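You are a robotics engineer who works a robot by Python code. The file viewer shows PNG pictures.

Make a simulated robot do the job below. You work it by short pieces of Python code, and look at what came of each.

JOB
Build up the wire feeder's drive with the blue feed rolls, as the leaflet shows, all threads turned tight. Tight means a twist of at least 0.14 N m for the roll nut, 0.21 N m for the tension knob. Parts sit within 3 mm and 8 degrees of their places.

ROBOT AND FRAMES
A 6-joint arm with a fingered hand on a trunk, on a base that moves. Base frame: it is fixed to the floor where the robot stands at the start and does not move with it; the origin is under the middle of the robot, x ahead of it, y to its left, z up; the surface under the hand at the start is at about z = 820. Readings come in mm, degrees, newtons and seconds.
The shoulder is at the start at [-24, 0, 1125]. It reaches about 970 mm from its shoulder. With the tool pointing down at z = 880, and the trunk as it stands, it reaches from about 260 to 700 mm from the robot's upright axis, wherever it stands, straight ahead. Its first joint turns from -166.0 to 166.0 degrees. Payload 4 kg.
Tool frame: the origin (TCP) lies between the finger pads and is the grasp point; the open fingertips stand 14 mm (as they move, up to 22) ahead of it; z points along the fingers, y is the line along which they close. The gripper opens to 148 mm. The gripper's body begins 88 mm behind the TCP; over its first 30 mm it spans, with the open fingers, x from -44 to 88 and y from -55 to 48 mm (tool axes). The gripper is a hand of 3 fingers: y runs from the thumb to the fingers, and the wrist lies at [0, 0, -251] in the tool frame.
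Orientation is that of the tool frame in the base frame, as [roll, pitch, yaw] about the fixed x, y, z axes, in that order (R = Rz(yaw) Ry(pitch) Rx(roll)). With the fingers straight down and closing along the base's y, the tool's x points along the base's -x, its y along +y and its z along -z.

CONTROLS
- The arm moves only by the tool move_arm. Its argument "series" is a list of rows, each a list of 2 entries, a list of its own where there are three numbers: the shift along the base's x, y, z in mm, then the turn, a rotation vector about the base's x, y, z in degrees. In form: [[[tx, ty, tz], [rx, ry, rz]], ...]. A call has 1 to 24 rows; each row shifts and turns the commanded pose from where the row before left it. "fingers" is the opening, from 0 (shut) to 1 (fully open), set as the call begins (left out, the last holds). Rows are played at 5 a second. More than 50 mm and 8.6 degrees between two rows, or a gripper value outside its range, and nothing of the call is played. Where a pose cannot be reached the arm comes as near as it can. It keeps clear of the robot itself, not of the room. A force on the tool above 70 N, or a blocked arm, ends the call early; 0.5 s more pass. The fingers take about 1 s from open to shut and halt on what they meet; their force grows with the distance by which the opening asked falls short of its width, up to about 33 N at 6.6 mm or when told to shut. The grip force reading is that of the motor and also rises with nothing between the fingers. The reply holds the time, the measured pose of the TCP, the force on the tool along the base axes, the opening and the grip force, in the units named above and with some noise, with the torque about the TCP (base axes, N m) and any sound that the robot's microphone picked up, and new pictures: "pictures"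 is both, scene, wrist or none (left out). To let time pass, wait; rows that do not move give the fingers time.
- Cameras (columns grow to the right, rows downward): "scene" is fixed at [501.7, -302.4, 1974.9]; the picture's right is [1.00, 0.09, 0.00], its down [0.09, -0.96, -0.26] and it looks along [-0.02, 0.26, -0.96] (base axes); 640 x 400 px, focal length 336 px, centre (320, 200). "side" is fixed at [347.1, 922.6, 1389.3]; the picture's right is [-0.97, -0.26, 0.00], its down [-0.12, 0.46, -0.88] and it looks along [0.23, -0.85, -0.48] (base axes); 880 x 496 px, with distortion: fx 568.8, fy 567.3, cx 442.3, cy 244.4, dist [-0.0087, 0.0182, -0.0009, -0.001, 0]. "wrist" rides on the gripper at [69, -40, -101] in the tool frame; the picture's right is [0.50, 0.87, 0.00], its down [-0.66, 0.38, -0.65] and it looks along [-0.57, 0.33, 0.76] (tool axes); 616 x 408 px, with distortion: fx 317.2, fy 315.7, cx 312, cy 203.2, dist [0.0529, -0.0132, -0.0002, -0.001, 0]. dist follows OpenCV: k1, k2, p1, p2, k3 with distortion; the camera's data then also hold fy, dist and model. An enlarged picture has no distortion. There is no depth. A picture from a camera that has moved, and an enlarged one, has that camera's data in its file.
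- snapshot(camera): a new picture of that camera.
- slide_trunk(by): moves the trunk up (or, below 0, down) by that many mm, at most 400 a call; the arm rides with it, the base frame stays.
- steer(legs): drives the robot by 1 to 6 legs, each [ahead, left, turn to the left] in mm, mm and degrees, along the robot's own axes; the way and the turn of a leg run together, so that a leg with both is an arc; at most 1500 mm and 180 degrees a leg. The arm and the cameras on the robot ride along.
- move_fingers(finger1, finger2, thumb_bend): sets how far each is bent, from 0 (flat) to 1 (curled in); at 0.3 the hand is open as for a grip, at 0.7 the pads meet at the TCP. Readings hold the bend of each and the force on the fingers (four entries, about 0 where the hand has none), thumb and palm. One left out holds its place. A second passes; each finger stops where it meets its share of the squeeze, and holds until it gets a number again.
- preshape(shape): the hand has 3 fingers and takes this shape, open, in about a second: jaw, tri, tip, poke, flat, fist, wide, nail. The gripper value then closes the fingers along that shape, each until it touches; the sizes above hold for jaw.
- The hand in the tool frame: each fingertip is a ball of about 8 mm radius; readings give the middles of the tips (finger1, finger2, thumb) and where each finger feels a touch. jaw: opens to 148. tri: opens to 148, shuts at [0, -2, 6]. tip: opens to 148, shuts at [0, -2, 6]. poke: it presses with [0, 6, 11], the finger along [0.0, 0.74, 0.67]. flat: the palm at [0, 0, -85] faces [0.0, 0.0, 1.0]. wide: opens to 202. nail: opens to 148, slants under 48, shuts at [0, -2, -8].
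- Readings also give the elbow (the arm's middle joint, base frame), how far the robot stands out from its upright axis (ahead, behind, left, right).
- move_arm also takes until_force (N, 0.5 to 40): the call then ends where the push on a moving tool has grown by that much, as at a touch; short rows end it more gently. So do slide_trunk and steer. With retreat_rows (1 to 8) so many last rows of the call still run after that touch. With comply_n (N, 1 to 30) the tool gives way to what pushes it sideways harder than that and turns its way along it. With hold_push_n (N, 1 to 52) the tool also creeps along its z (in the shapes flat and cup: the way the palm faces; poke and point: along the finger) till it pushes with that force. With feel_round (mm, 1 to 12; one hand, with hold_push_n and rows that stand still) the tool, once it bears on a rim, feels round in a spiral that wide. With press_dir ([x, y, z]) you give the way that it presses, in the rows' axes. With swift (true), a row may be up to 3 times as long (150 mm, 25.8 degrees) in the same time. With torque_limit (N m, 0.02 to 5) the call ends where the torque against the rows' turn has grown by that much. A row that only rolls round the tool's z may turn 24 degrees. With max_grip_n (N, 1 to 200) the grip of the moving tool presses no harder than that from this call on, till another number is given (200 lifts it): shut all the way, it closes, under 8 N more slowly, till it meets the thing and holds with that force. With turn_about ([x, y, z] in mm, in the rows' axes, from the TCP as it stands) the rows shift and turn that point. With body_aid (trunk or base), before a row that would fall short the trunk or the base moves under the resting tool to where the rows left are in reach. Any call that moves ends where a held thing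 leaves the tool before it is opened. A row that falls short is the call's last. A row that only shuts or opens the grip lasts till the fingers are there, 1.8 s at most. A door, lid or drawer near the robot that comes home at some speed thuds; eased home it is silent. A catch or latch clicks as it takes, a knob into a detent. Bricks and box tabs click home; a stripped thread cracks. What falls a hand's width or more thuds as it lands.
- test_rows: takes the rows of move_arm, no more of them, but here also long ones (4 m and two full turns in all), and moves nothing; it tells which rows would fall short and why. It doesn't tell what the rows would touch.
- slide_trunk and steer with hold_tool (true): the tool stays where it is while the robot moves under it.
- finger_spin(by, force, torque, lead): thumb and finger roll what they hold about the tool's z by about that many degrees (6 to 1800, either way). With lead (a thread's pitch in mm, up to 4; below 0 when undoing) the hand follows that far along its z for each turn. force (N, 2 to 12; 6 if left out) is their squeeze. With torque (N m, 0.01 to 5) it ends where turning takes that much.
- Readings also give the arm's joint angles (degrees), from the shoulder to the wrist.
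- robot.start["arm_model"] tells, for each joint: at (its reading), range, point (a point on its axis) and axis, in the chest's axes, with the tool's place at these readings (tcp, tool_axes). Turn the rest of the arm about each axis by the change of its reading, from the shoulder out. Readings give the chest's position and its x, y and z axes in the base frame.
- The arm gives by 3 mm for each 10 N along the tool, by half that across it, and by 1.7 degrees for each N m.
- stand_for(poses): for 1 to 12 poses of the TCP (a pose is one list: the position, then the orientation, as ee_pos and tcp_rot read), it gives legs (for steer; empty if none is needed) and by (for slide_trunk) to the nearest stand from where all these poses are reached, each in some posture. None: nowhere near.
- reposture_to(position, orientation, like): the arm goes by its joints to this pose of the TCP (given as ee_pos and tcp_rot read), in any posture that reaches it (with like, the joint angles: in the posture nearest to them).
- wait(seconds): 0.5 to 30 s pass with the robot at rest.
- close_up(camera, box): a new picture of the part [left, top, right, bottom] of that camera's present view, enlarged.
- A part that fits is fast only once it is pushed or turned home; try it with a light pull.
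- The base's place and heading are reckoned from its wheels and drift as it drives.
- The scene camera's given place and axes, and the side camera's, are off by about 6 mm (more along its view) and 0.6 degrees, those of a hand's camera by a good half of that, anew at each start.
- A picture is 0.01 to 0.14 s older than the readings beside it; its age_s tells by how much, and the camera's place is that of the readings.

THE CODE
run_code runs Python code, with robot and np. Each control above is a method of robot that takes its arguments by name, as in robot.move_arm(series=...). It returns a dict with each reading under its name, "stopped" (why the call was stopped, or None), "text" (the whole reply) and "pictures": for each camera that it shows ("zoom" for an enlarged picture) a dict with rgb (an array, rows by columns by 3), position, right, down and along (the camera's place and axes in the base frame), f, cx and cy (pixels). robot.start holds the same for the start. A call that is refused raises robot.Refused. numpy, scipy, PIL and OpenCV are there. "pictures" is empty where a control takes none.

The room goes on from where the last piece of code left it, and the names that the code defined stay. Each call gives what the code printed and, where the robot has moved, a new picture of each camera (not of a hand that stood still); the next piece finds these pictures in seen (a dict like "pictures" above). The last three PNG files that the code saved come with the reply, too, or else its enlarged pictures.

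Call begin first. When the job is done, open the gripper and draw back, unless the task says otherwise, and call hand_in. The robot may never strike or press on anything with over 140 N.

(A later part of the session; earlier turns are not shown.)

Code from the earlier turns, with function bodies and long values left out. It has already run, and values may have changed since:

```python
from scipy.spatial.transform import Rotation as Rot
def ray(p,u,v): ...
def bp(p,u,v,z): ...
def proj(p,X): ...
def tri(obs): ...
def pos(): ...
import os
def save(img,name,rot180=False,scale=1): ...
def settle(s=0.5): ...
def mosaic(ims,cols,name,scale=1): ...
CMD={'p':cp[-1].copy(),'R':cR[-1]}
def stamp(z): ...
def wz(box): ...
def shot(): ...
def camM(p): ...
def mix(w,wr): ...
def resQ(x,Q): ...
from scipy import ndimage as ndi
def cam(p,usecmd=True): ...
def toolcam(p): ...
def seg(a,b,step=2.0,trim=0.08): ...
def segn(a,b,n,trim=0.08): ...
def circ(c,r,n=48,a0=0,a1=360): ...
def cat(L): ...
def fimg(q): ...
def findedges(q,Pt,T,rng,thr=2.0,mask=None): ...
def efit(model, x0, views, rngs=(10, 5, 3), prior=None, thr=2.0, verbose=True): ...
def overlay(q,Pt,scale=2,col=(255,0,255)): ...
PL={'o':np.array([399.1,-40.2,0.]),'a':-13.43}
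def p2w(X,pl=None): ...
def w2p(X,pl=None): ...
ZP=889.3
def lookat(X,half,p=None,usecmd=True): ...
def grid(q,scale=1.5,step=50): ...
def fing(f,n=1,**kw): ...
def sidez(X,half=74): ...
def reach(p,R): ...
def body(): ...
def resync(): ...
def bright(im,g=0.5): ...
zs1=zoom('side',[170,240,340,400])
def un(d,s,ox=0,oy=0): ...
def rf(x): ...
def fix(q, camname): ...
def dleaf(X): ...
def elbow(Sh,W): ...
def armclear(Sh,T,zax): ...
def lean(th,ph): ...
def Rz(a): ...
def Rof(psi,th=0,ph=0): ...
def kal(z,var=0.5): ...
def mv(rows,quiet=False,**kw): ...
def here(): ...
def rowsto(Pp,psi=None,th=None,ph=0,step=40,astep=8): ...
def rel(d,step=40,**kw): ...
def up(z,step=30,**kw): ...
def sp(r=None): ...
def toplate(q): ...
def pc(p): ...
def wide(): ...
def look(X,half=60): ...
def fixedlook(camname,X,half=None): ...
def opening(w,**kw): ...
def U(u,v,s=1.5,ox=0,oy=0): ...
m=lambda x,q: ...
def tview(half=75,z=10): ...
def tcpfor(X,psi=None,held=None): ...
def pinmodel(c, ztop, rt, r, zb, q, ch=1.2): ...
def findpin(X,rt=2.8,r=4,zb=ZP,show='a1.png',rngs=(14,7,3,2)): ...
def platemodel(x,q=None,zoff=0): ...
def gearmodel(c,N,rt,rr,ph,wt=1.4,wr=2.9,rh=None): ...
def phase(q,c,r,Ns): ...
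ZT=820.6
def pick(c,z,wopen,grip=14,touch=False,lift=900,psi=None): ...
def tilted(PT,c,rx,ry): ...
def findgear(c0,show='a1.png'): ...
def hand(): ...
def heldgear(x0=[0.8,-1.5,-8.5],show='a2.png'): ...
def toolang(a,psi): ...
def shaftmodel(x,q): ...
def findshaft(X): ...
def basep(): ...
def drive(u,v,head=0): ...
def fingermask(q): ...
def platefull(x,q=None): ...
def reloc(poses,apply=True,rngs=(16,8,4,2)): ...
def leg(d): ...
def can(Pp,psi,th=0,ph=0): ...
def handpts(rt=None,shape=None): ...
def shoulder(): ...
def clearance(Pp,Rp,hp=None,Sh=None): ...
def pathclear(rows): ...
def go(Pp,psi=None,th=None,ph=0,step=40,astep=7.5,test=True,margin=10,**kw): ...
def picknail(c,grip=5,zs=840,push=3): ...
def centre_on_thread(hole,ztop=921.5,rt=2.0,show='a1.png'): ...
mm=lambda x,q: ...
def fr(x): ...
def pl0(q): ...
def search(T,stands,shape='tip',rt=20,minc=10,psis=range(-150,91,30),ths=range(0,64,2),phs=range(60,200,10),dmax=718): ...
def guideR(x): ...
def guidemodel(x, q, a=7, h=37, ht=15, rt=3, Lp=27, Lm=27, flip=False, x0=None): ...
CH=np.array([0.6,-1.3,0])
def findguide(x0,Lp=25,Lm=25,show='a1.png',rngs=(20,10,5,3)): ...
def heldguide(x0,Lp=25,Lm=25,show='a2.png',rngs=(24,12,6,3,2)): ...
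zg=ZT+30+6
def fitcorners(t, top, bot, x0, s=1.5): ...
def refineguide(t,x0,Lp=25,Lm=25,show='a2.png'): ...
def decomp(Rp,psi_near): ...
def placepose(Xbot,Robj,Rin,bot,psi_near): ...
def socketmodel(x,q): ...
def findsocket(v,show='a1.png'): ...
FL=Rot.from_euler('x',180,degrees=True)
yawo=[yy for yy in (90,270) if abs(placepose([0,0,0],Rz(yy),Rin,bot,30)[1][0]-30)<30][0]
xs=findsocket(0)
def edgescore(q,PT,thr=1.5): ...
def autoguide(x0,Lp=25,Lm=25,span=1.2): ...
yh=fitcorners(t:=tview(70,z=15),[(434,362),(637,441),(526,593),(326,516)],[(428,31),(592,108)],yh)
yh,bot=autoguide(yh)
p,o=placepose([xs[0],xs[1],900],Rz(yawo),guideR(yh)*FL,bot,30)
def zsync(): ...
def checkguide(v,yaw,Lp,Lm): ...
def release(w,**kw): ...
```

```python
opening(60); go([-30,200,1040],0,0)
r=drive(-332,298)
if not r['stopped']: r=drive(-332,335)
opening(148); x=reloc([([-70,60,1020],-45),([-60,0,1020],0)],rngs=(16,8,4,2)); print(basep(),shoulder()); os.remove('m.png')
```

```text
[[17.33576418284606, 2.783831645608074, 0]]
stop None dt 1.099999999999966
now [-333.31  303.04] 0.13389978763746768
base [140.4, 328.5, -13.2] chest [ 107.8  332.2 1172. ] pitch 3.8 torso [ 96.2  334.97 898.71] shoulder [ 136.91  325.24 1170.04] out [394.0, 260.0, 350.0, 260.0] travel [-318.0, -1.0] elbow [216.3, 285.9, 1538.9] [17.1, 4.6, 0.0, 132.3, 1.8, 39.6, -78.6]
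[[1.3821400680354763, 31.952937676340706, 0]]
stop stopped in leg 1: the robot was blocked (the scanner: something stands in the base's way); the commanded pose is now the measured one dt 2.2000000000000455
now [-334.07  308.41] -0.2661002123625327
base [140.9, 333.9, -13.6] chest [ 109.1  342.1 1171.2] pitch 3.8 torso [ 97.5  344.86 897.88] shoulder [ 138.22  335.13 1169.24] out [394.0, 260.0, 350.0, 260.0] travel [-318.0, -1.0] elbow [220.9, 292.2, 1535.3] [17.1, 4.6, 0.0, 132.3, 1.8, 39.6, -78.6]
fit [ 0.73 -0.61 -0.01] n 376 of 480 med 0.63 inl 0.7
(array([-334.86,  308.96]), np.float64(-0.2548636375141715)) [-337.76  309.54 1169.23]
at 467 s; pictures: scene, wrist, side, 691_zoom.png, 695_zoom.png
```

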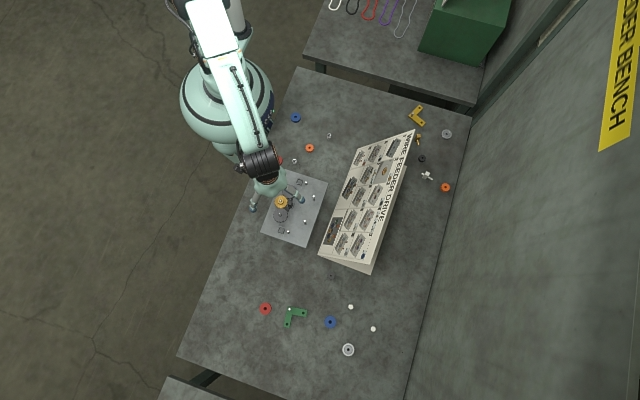

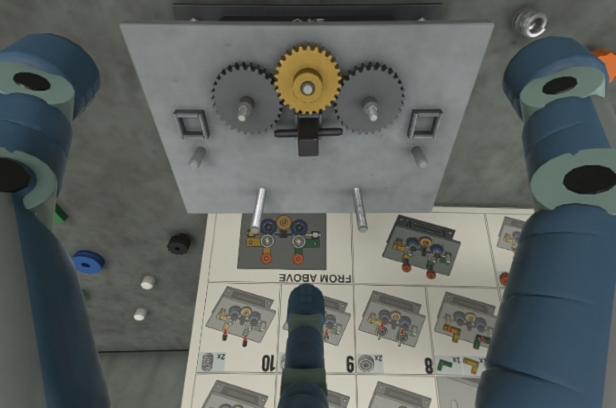

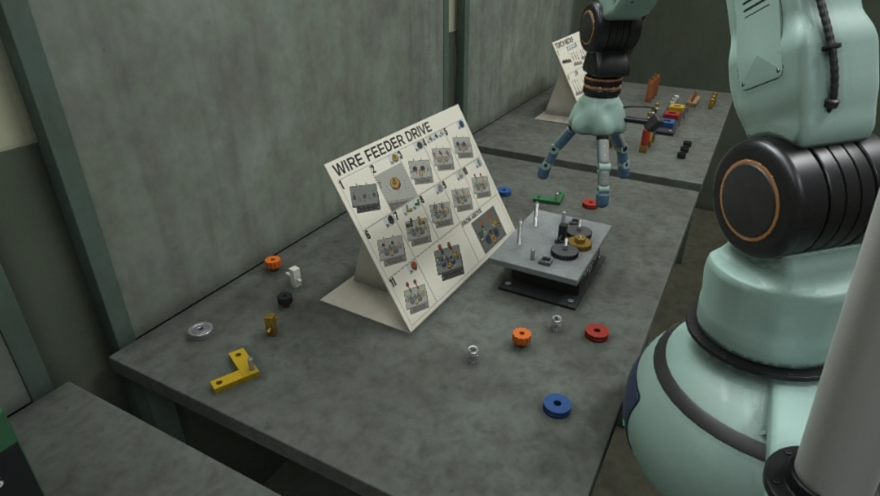

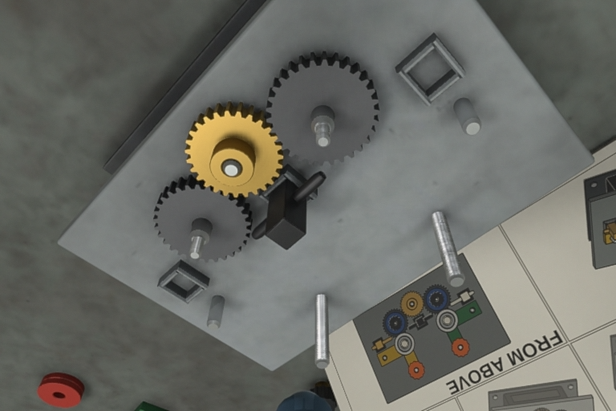

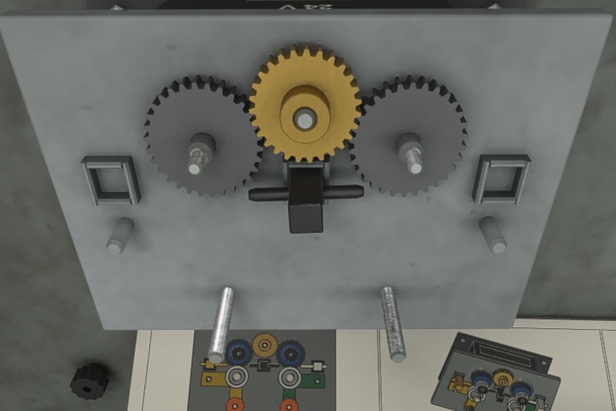

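```python
opening(40); go([0,330,1000],-40); go([200,430,930],-100); go([322,409,905],-131); settle(); sp()
q=look([322,408,840],70); save(q['rgb'],'a1.png',scale=1.2)
zsb=fix(zs1,'side')
E1=bp(q,0,0,836)
qw=look([375,300,840],110); save(qw['rgb'],'a2.png',scale=1.5)
```

```text
t 475.9 P [321.3 408.9 905.8] cmd [321.7 408.9 905.3] F [ 0.1 -0.4  0.3] T [-0.02  0.01 -0.01] w 39.2 gf 0.0 stop None []
at 476 s; pictures: scene, wrist, side, a1.png, a2.png
```

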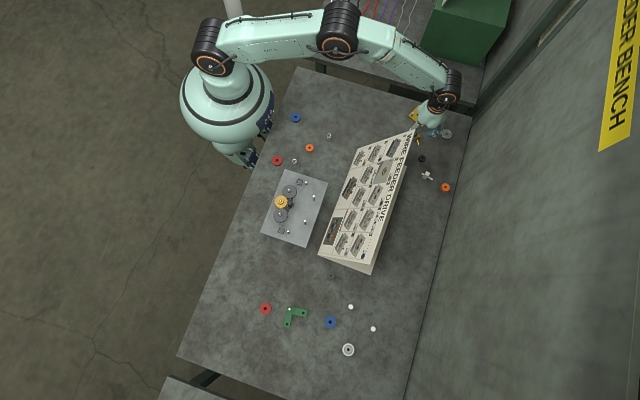

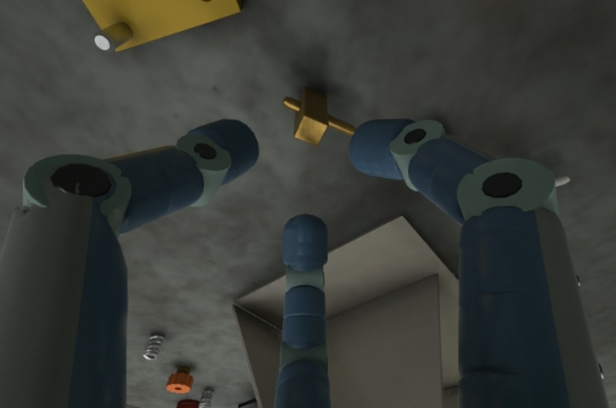

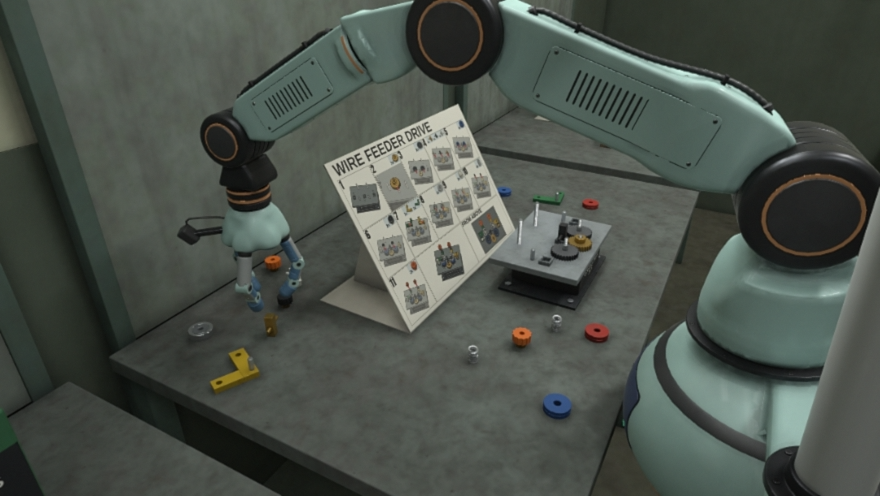

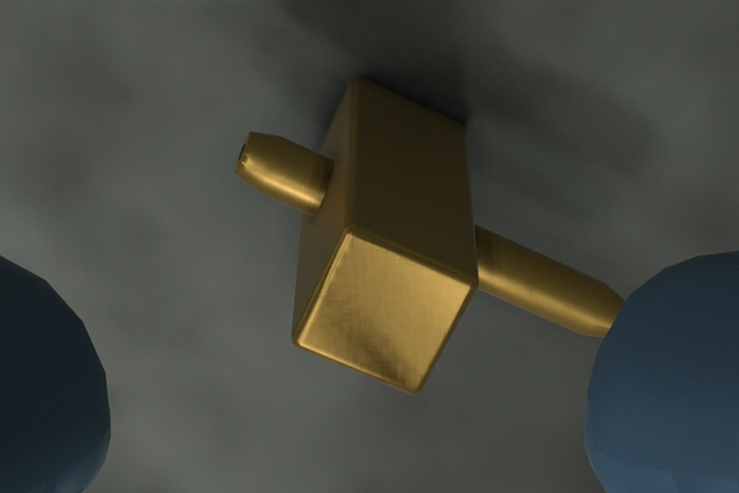

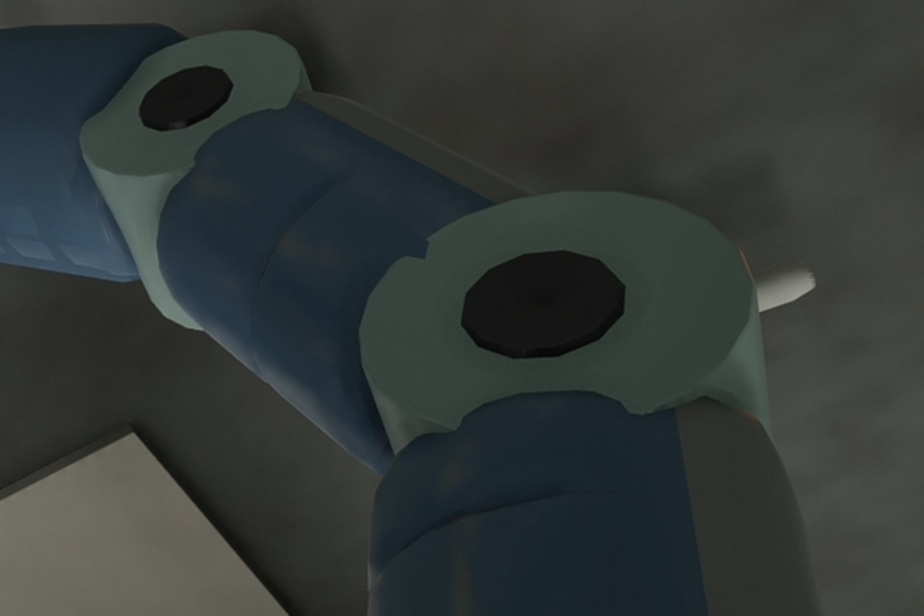

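```python
def findguide(x0,Lp=25,Lm=25,show='a1.png',span=2):
    q=look([x0[0],x0[1],840],70); m=lambda y,q:guidemodel([y[0],y[1],ZT+37+y[3],y[2]],q,a=6.95,ht=15.6,rt=2.95,Lp=Lp,Lm=Lm,x0=[x0[0],x0[1],ZT+37,x0[2]])
    best=None
    for dx in(-span,0,span):
        for dy in(-span,0,span):
            y=efit(m,[x0[0]+dx,x0[1]+dy,x0[2],0],[q],rngs=(14,8,4,2),verbose=False,prior=[9,9,20,.5]); s_=edgescore(q,m(y,q))
            if best is None or s_>best[0]: best=(s_,y)
    y=best[1]; print('guide',y,'score',best[0])
    if show: save(overlay(q,m(y,q)[0],1.2),show)
    return y
c=bp(q,*U(384,310,1.2),ZT+37); print(c)
g=findguide([c[0],c[1],-67],29,16); psi=g[2]-60
opening(30)
go(tcpfor([g[0],g[1],890],psi,[-0.3,0.6,0]),psi=psi); settle(); g=findguide(g[:3],29,16,span=1); psi=g[2]-60
go(tcpfor([g[0],g[1],875],psi,[-0.3,0.6,0]),psi=psi); r=rel([0,0,zg-CMD['p'][2]],step=2.5,until_force=2.5); sp()
assert not r['stopped']
opening(22); fing(0,n=3,max_grip_n=7); hand(); rel([0,0,8],step=2); up(900); settle(); hand()
yh,bot=autoguide([-0.6,1.0,-0.8,90,0,0],29,16)
```

```text
[325.15 408.22 857.6 ]
guide [323.86 406.93 -66.37  -2.96] score 68
guide [324.13 406.7  -66.23  -2.08] score 66
t 481.2 P [324.1 406.1 857.2] cmd [324.4 407.  856.7] F [-0.2  0.4  0.5] T [ 0.    0.04 -0.02] w 28.6 gf 0.1 stop None []
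STOPPED stopped in row 1: the held thing left the tool; the commanded pose is now the measured one []
w 14.6 gf 7.2 ff [5.1, 5.9, 0.1, 0.1, 4.9, 0.1] r [13.7 15.  12.9] z [4.5 5.4 4.7] touch [[7.3, 6.4, 4.7], [-6.6, 6.7, 4.7], [0.1, -7.2, 4.3]] F [-0.4, 0.0, -1.0]
w 14.4 gf 6.5 ff [6.1, 6.7, 0.0, 0.0, 4.0, 0.0] r [13.9 15.1 12.9] z [5.4 6.3 4.7] touch [[6.7, 7.1, 4.9], [-7.4, 7.0, 5.5], [0.3, -7.3, 5.3]] F [-0.5, -0.4, -0.4]
score 57
fit [-0.85  0.06  0.68 89.84  0.31  0.69] n 66 of 110 med 0.16 inl 0.92
bottom [-0.41 -0.14 37.68]
at 488 s; pictures: scene, wrist, side, a1.png, a2.png
```

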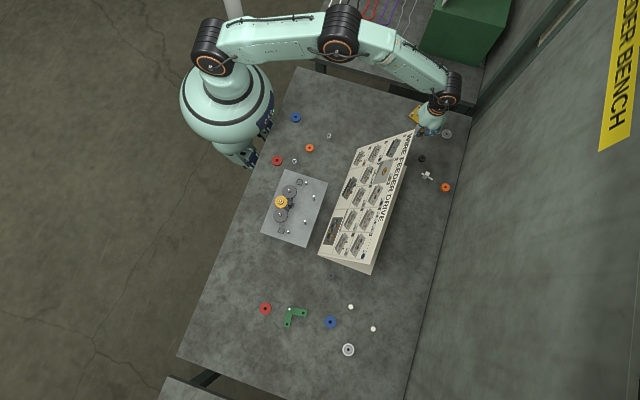

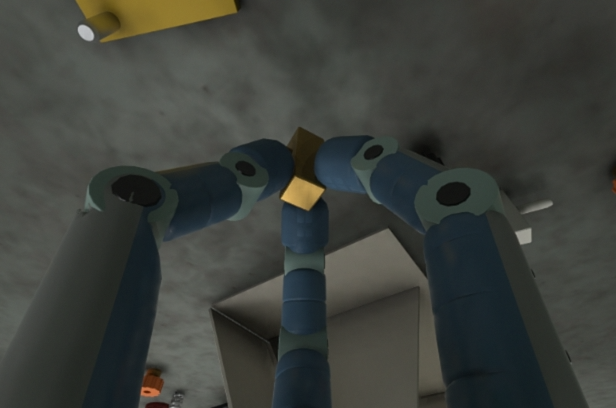

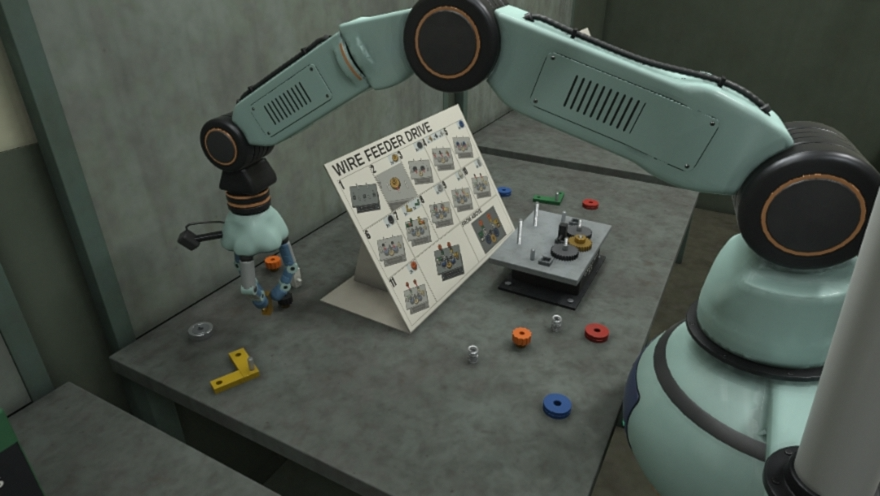

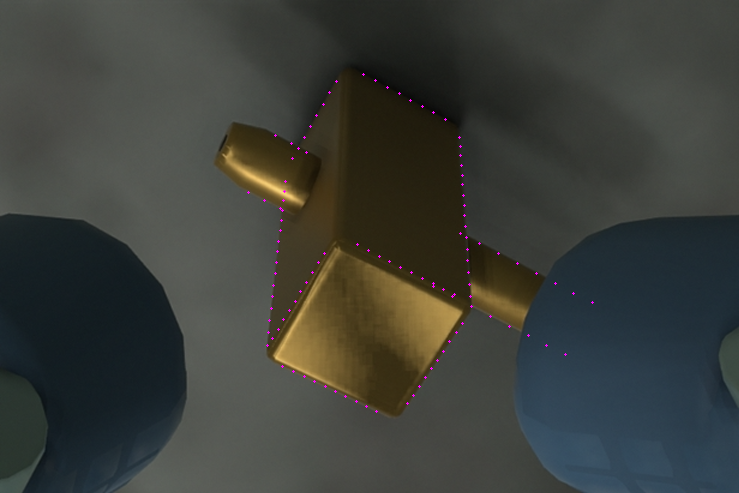

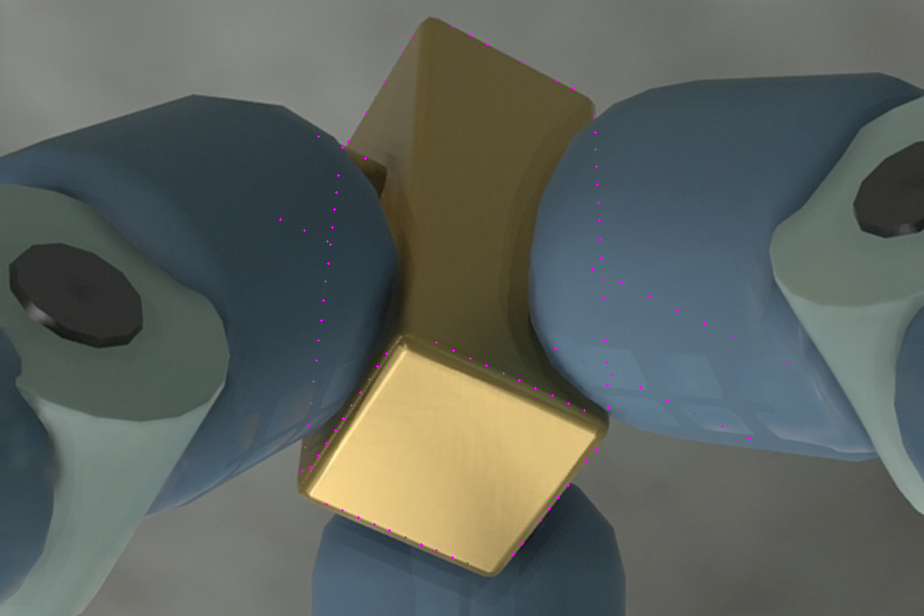

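```python
def slide(y,z):
    c=toolcam(robot.start['pictures']['wrist'])['position']; y=np.array(y,float); mid=y[:3]+[0,0,15]
    d=(mid-c)/(mid-c)[2]; y[:3]+=d*(z-y[2]); return y
def guidebot(y): return y[:3]+guideR(y).apply([0,0,37])
yh=slide(yh,-0.4); bot=guidebot(yh); print(yh,bot)
go([200,430,950],-100,step=30); go([0,300,1010],-30,step=30)
p,o=placepose([-25.1,-88.2,945],Rz(90),guideR(yh)*FL,bot,30); print(p,o)
go([p[0],p[1],1010],*o,step=30); go(p); settle(); sp()
xs=findsocket(-88.2)
p,o=placepose([xs[0],xs[1],903],Rz(90),guideR(yh)*FL,bot,30); go(p,*o,step=15); settle()
y2,_=autoguide(slide(yh,0.5),29,16,span=0.8); yh=slide(y2,-0.4); bot=guidebot(yh); print(yh,bot)
p,o=placepose([xs[0],xs[1],900],Rz(90),guideR(yh)*FL,bot,30); go(p,*o,step=15); settle(); sp()
r=rel([0,0,-13],step=0.8,until_force=3); settle(); sp(); print('expected seat',ZP+bot[2])
```

```text
[-0.17 -0.29 -0.4  89.84  0.31  0.69] [ 0.27 -0.49 36.6 ]
[-25.27 -87.91 981.6 ] (np.float64(29.842910090254712), np.float64(0.753655160938446), np.float64(-156.18116647445922))
t 496.9 P [-26.6 -88.9 982.7] cmd [-25.8 -88.3 982.1] F [-0.2 -0.6 -0.7] T [0.   0.   0.02] w 14.4 gf 6.8 stop None []
socket [-25.44 -87.96] off [-0.34  0.24] score 98 120
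score 59
fit [-0.93  0.31 -0.03 90.71 -0.61  1.44] n 72 of 110 med 0.25 inl 0.94
bottom [-0.    0.7  36.95]
[-0.7   0.19 -0.4  90.71 -0.61  1.44] [ 0.23  0.58 36.59]
t 499.8 P [-25.3 -87.9 937.2] cmd [-25.9 -88.1 936.7] F [-0.5 -0.4 -0.4] T [ 0.05  0.01 -0.01] w 14.4 gf 7.0 stop None []
STOPPED stopped in row 16: the force on the tool changed by as much as was asked; the commanded pose now lies on the row's line, as far along as the tool got []
t 504.0 P [-25.  -88.9 927.3] cmd [-25.9 -88.1 927.3] F [ 0.3  0.5 -0.5] T [ 0.03 -0.02 -0.02] w 13.9 gf 7.0 stop None []
expected seat 925.886163132551
at 504 s; pictures: scene, wrist, side, a1.png, a2.png
```

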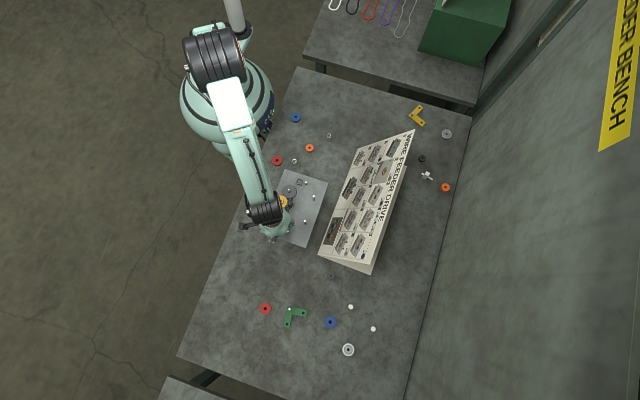

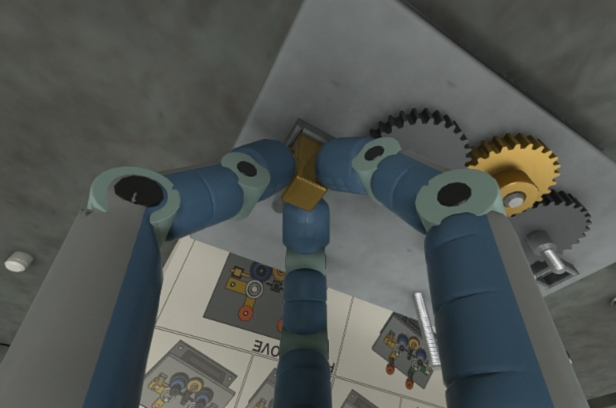

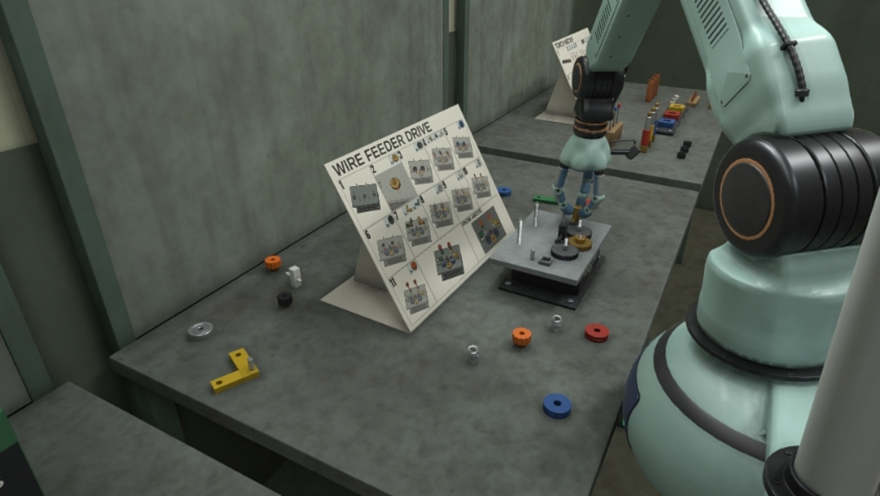

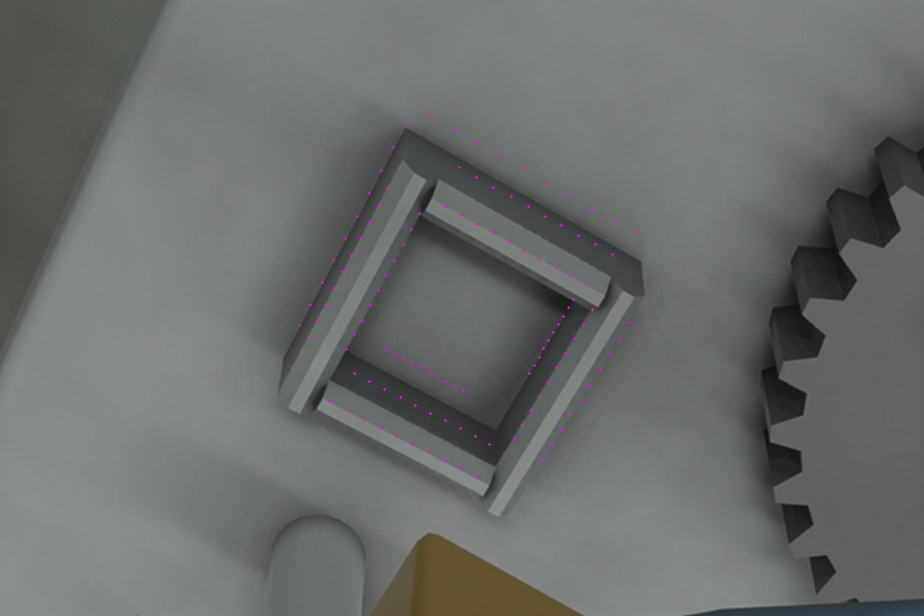

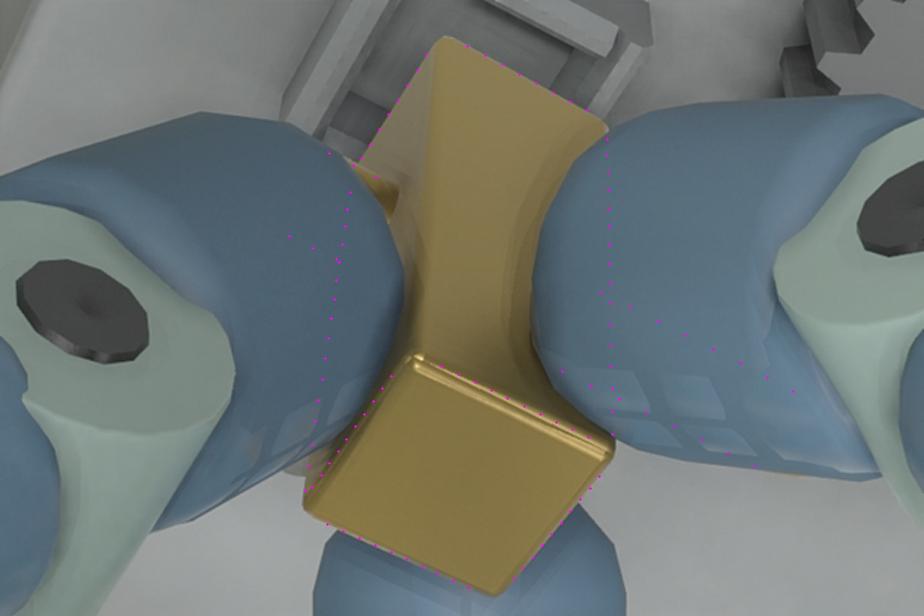

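```python
release(25); up(965,step=15); opening(60); go([-25,-85,975],0,0); settle(); checkguide(-88.2,90,29,16)
print(shoulder())
# white guide heading, from the scene camera
qc=fixedlook('scene',[388,274,840]); qs=fixedlook('side',[388,274,840])
x0=np.array([387.9,274.5,ZT+37,-15]); m=lambda y,q:guidemodel([y[0],y[1],ZT+37,y[2]],q,a=6.95,ht=15.6,rt=2.95,Lp=29,Lm=16,x0=x0)
gw=efit(m,[387.9,274.5,-15],[qc,qs],rngs=(8,5,3,2))
mosaic([overlay(qc,m(gw,qc)[0],2)[200:600,400:900],overlay(qs,m(gw,qs)[0],2)[300:700,650:1150]],2,'a2.png')
```

```text
t 505.7 P [-25.1 -88.9 927.6] cmd [-25.1 -88.9 927.6] F [-0.2 -0.4  0.5] T [ 0.02 -0.01 -0.01] w 25.0 gf 0.0 stop None []
[-337.76  309.54 1169.23]
fit [388.78 273.95 -12.8 ] n 210 of 220 med 0.29 inl 0.89
at 509 s; pictures: scene, wrist, side, a1.png, a2.png
```

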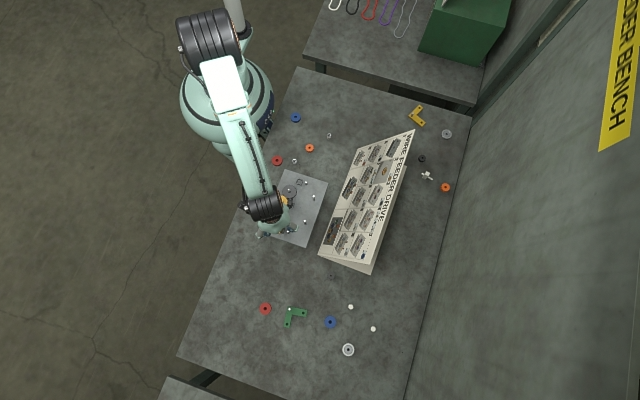

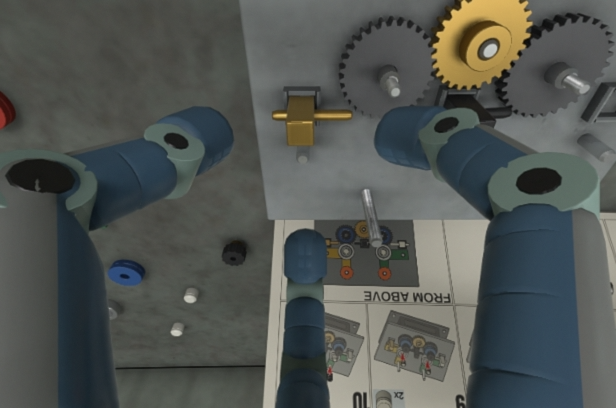

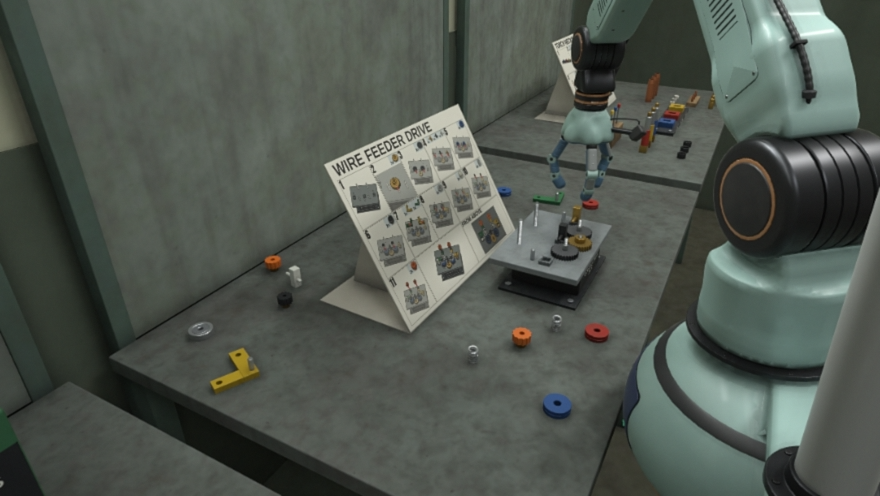

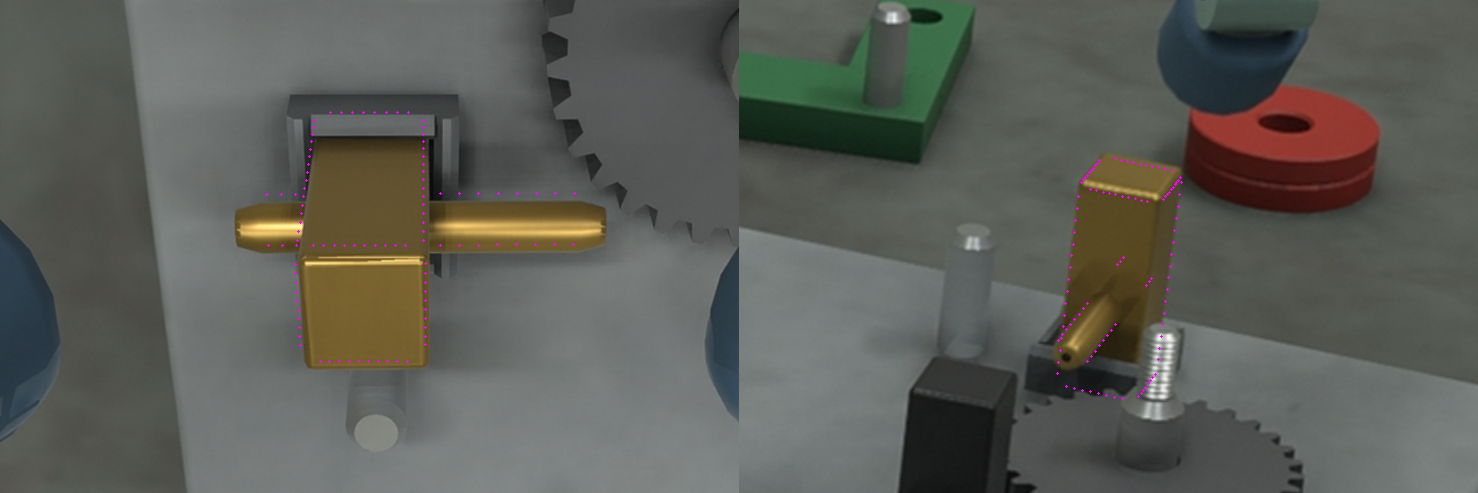

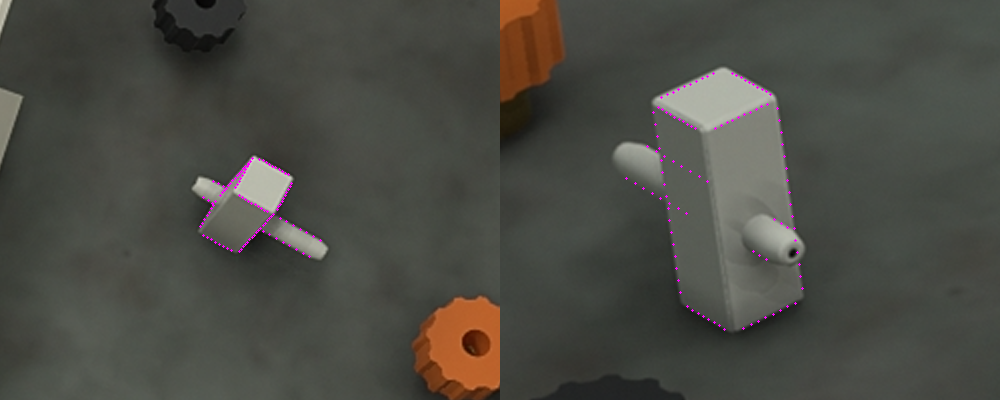

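```python
Sh=shoulder()
def options(T,ths,phs,psis,rt=22,shape='tip',top=4):
    hp=handpts(rt,shape); T=np.array(T,float)
    for th in ths:
        c=[]
        for ph in phs:
            d=np.linalg.norm(T-251*lean(th,ph)-Sh)
            if d>719: continue
            cl=[(clearance(T,Rz(-PL['a'])*Rof(psi,th,ph),hp,Sh),psi) for psi in psis]; b=max(cl)[0]
            c.append((float(b[0]),b[1],ph,round(d),[p for k,p in cl if k[0]>min(b[0]-0.1,25)]))
        print(th,sorted(c)[::-1][:top])
options([359.8,334.2,841],[4,6,8,10],range(60,181,10),range(-210,91,60),top=2)
options([388.8,274,857],[18,20,22,24,27],range(60,181,5),range(-210,91,60),top=2)
```

```text
4 [(13.0, 'fore', 100, 700, [-210, -150, -90, -30, 30, 90]), (12.9, 'fore', 90, 703, [-210, -150, -90, -30, 30, 90])]
6 [(19.0, 'fore', 100, 699, [-210, -150, -90, -30, 30, 90]), (18.8, 'fore', 90, 704, [-210, -150, -90, -30, 30, 90])]
8 [(25.3, 'fore', 100, 699, [-210, -150, -90, -30, 30, 90]), (24.8, 'fore', 90, 705, [-210, -150, -90, -30, 30, 90])]
10 [(31.6, 'fore', 100, 698, [-210, -150, -90, -30, 30, 90]), (30.9, 'fore', 90, 706, [-210, -150, -90, -30, 30, 90])]
18 [(11.5, 'fore', 110, 705, [-210, -150, -90, -30, 30, 90]), (11.3, 'fore', 105, 711, [-210, -150, -90, -30, 30, 90])]
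20 [(15.9, 'fore', 110, 703, [-210, -150, -90, -30, 30, 90]), (15.9, 'fore', 105, 710, [-210, -150, -90, -30, 30, 90])]
22 [(20.7, 'fore', 105, 709, [-210, -150, -90, -30, 30, 90]), (20.4, 'fore', 110, 701, [-210, -150, -90, -30, 30, 90])]
24 [(25.7, 'fore', 105, 708, [-210, -150, -90, -30, 30, 90]), (25.1, 'fore', 110, 699, [-210, -150, -90, -30, 30, 90])]
27 [(33.6, 'fore', 105, 707, [-210, -150, -90, -30, 30, 90]), (33.0, 'fore', 100, 716, [-210, -150, -90, -30, 30, 90])]
at 509 s; pictures: none, as the robot has not moved
```

```python
def along(T,th,ph,d): return np.array(T,float)-d*lean(th,ph)
up(1010); go([0,330,1010],-60); go([230,430,930],-80); opening(40)
T=np.array([359.8,334.2,841])
go([340,400,900],-80,7,100); go(along(T,7,100,45),step=20); settle(); sp(); body()
q1=look([T[0],T[1],832]); q2=look([388.8,274,840],70); qs=fixedlook('side',[360,334,832])
mosaic([bright(q1['rgb'],.6),bright(qs['rgb'][43:454,132:748],.6),q2['rgb']],3,'m.png')
```

```text
t 519.5 P [358.6 337.7 884.9] cmd [358.8 339.  885.4] F [-0.6 -0.4 -0.5] T [ 0.   -0.01  0.02] w 40.8 gf 0.1 stop None []
base [140.9, 333.9, -13.6] chest [ 109.1  342.1 1171.2] pitch 3.8 torso [ 97.5  344.86 897.88] shoulder [ 138.22  335.13 1169.24] out [749.0, 260.0, 350.0, 260.0] travel [-318.0, -1.0] elbow [501.6, 279.5, 1252.0] [-5.0, 67.5, 0.0, 45.4, -7.8, 62.7, 28.7]
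at 520 s; pictures: scene, wrist, side, m.png
```

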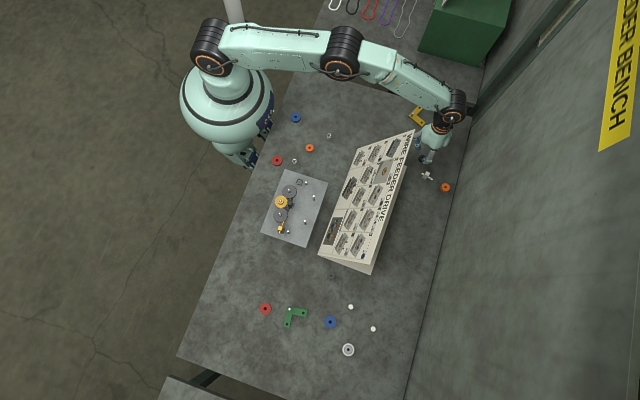

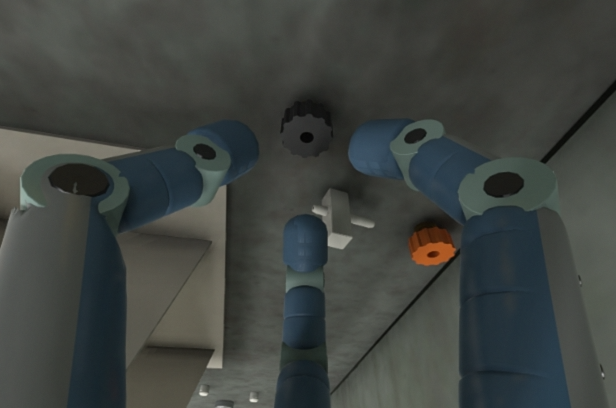

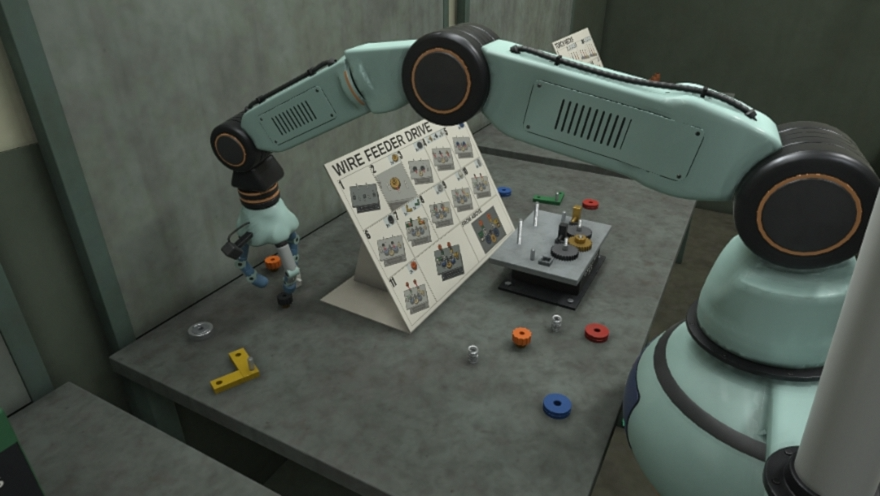

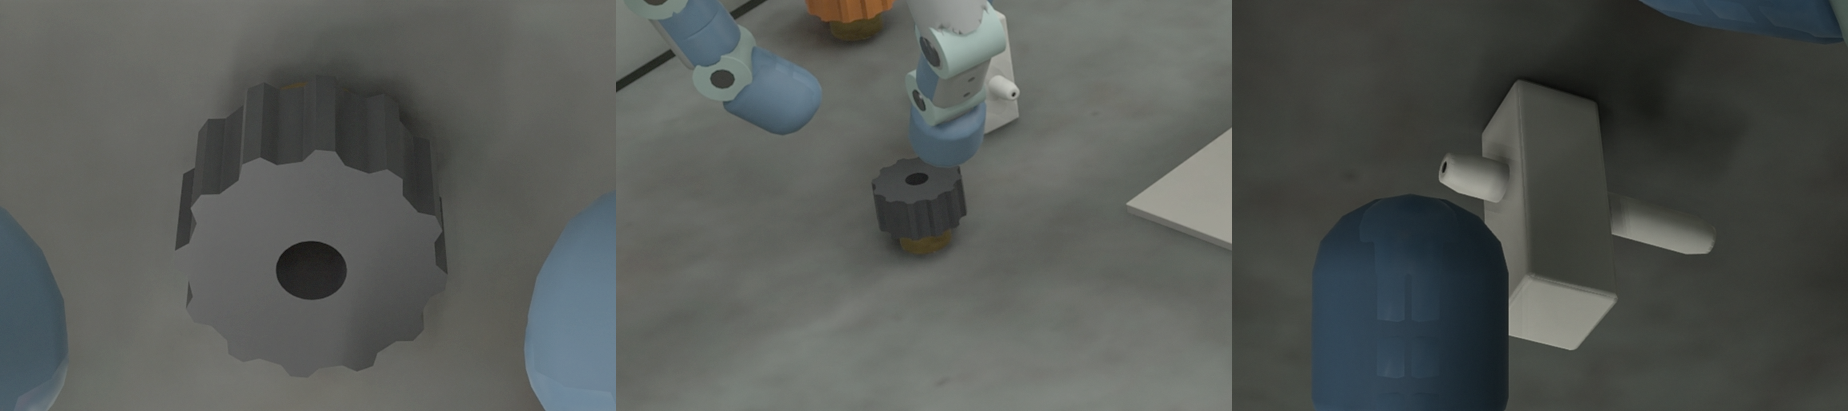

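```python
Xn,e=tri([(q1,311,270),(qs,917-616+132,179+43)]); print(Xn,e)
xn=efit(lambda x,q:circ([x[0],x[1],Xn[2]],x[2]),[Xn[0],Xn[1],3.2],[q1],rngs=(8,4,2))
for u,v in [(176,265),(447,285),(322,151),(300,377)]: print(np.linalg.norm(bp(q1,u,v,Xn[2])[:2]-xn[:2]))
pt=bp(q1,324,151,Xn[2]); o,d=ray(q1,326,75); t_=((pt-o)[:2]@d[:2])/(d[:2]@d[:2]); print('crown bottom',o+d*t_)
print('hub w',np.linalg.norm(bp(qs,900-616+132,243+43,822)-bp(qs,952-616+132,240+43,822)))
m=lambda y,q:guidemodel([y[0],y[1],ZT+37+y[3],y[2]],q,a=6.95,ht=15.6,rt=2.95,Lp=29,Lm=16,x0=[*gw[:2],ZT+37,gw[2]])
gw2=efit(m,[*gw,0],[q2],rngs=(20,12,6,3,2),prior=[9,9,20,.3])
save(overlay(q2,m(gw2,q2)[0],1),'a1.png')
```

```text
[360.54 333.77 841.24] [[0.4, -0.9], [0.2, -0.2]]
fit [360.52 333.61   3.39] n 48 of 48 med 0.03 inl 1.0
12.84729393138681
13.19841079629926
12.986161594212701
13.118606565525653
crown bottom [359.8  346.61 828.09]
hub w 15.12704012490187
fit [389.12 273.91 -12.59   0.55] n 84 of 110 med 0.32 inl 0.86
at 520 s; pictures: a1.png
```

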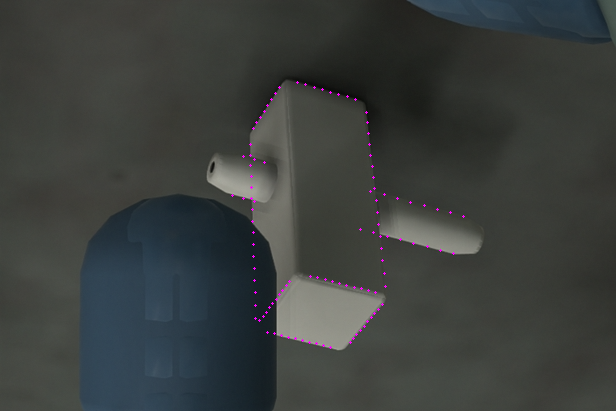

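```python
def Rp(): return Rz(-PL['a'])*CMD['R']
def tcp_for_tips(X,off=CH): return np.array(X,float)-Rp().apply([off[0],off[1],6])
opening(36)
T=tcp_for_tips([xn[0],xn[1],834.8])
go(along(T,7,100,20),step=15); settle(); r=go(T,step=2,until_force=2.5); sp(); assert not r['stopped']
fing(0,n=4,max_grip_n=6); hand()
rel([0,0,8],step=2); go(T+[0,10,45],step=10); settle(); hand()
t=tview(60,z=0); save(bright(t['rgb'],.6),'a1.png')
xh=efit(lambda x,q:tilted(circ([0,0,0],3.39,60),x[:3],x[3],x[4]),[0.6,-1.3,-0.5,0,0],[t],rngs=(24,16,12,8,4,2),prior=[20,20,20,30,30])
print('expected tilt',(Rp().inv().apply([0,0,-1])))
```

```text
clearance (np.float64(21.4), 'fore')
t 524.0 P [362.3 333.1 839.1] cmd [361.6 333.3 840.5] F [-0.3  0.9  0.5] T [ 0.04 -0.01 -0.01] w 35.3 gf 0.0 stop None []
w 21.2 gf 6.5 ff [5.6, 5.4, 0.1, 0.0, 5.2, 0.0] r [20.1 19.5 17.1] z [6.3 5.9 6. ] touch [[12.1, 7.3, 6.7], [-10.8, 7.8, 4.9], [-1.3, -10.9, 6.1]] F [-0.1, -1.1, -0.7]
w 21.7 gf 6.0 ff [5.6, 5.4, 0.0, 0.1, 5.0, 0.0] r [19.6 19.5 17.1] z [5.9 5.9 6. ] touch [[12.4, 7.2, 5.7], [-11.5, 8.5, 5.1], [-0.5, -10.6, 6.2]] F [-0.2, -0.5, -0.3]
fit [ 34.25 -18.49 -45.19  17.69   6.86] n 16 of 60 med 0.56 inl 0.75
expected tilt [ 0.11 -0.06  0.99]
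at 528 s; pictures: scene, wrist, side, a1.png
```

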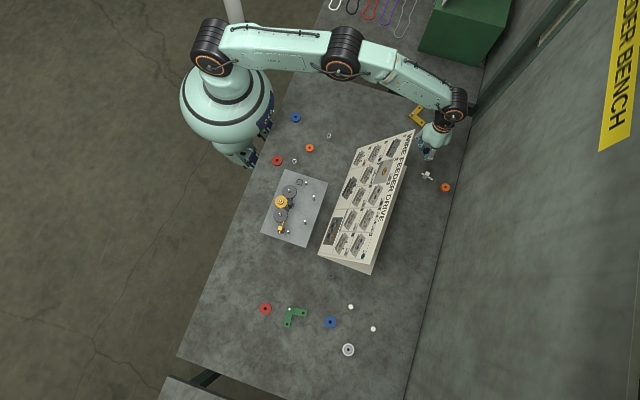

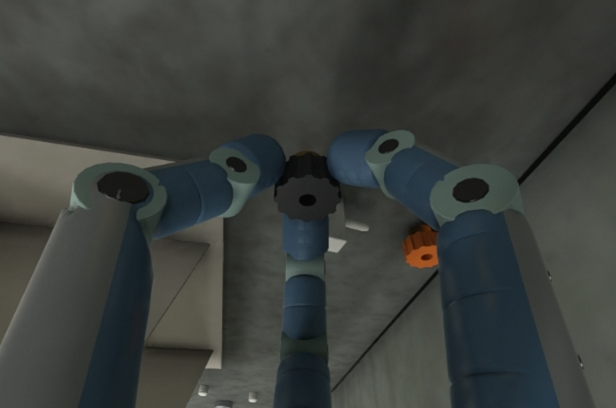

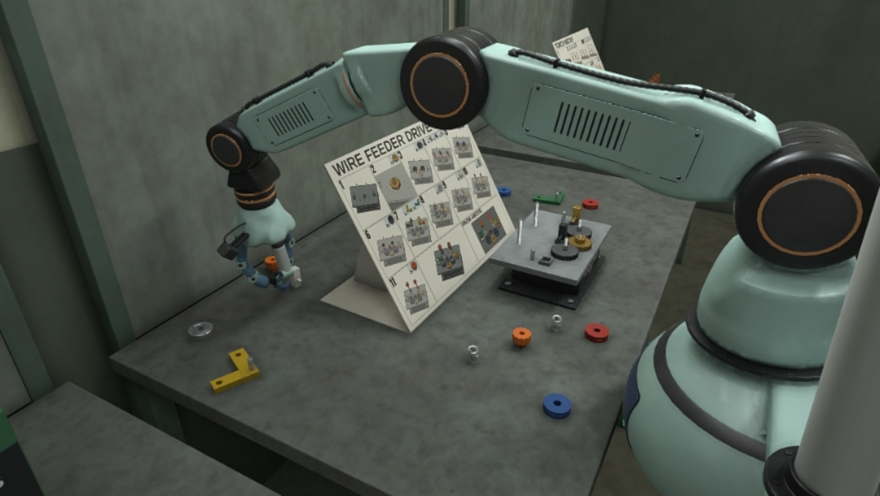

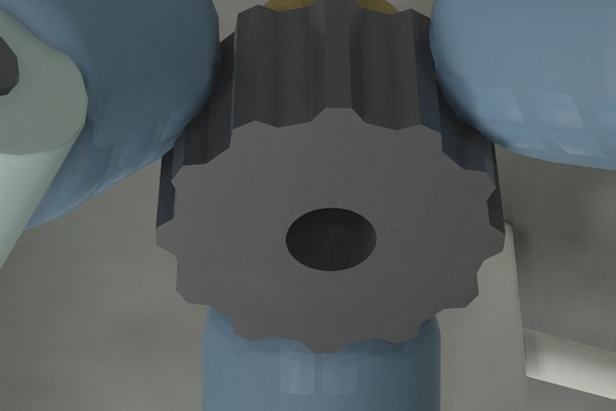

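```python
def darkblob(q,X,rad,search=70):
    g=ndi.gaussian_filter(q['rgb'].astype(float).mean(2),1.5); uv=proj(q,X)[0]
    rp=rad*q['f']/np.dot(np.array(X)-q['position'],q['along'])
    s=ndi.gaussian_filter(g,rp*0.5)/ (ndi.gaussian_filter(g,rp*1.2)+1e-6)
    yy,xx=np.mgrid[:g.shape[0],:g.shape[1]]; s=s+(np.hypot(xx-uv[0],yy-uv[1])>search)*10
    v,u=np.unravel_index(s.argmin(),s.shape); return bp(q,u,v,X[2])
def heldround(x0,r,extra=(),tilt0=(0,0),half=60,show='a2.png',blob=True,zs=0.5):
    t=tview(half,z=x0[2]); c=darkblob(t,x0,r) if blob else np.array(x0,float)
    m=lambda x,q:tilted(cat([circ([0,0,0],r,60)]+[circ([0,0,dz],rr,n_,a0,a1) for rr,dz,n_,a0,a1 in extra]),x[:3],x[3],x[4])
    x=efit(m,[*c,*tilt0],[t],rngs=(12,8,4,2),prior=[20,20,zs,30,30])
    if show: t2=dict(t); t2['rgb']=bright(t['rgb'],.7); save(overlay(t2,m(x,t)[0],1),show)
    return x
xh=heldround([0.6,-1.3,-1.5],3.39,tilt0=(3.5,6))
Rin=Rot.from_rotvec([xh[3],xh[4],0],degrees=True)
def uprightpose(X,xh,depth,psi):
    # TCP pose that makes the held round part upright with its bottom centre at X
    Rin=Rot.from_rotvec([xh[3],xh[4],0],degrees=True); Rt=Rz(-PL['a'])*Rof(psi)*Rin.inv()
    return np.array(X,float)-Rt.apply(xh[:3]+Rin.apply([0,0,depth])),decomp(Rt,psi)
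p,o=uprightpose([-60,400,ZT+8],xh,21,-60); print(p,o)
assert 3<o[1]<12
go([250,430,910],step=25); go([p[0],p[1],900],*o,step=30); go(p,step=15); settle()
r=rel([0,0,-13],step=0.8,until_force=2); settle(); sp()
release(34); go(along(here(),o[1],o[2],30),step=8); up(900); go(here(),-60,0); settle()
```

```text
fit [-0.67  2.21 -2.13  3.85  3.76] n 65 of 60 med 0.04 inl 0.98
[-62.06 400.53 847.28] (np.float64(-60.0), np.float64(5.383573820340965), np.float64(135.71183806358025))
STOPPED stopped in row 12: the force on the tool changed by as much as was asked; the commanded pose now lies on the row's line, as far along as the tool got []
t 538.9 P [-61.4 399.8 839.2] cmd [-61.9 400.1 839.1] F [ 0.2  0.8 -1.1] T [0.   0.   0.01] w 21.1 gf 4.3 stop None []
t 540.4 P [-61.4 399.8 839.2] cmd [-61.4 399.8 839.2] F [ 0.  -0.1 -0.9] T [-0.02 -0.01 -0.02] w 35.3 gf 0.1 stop None []
at 544 s; pictures: scene, wrist, side, a2.png
```

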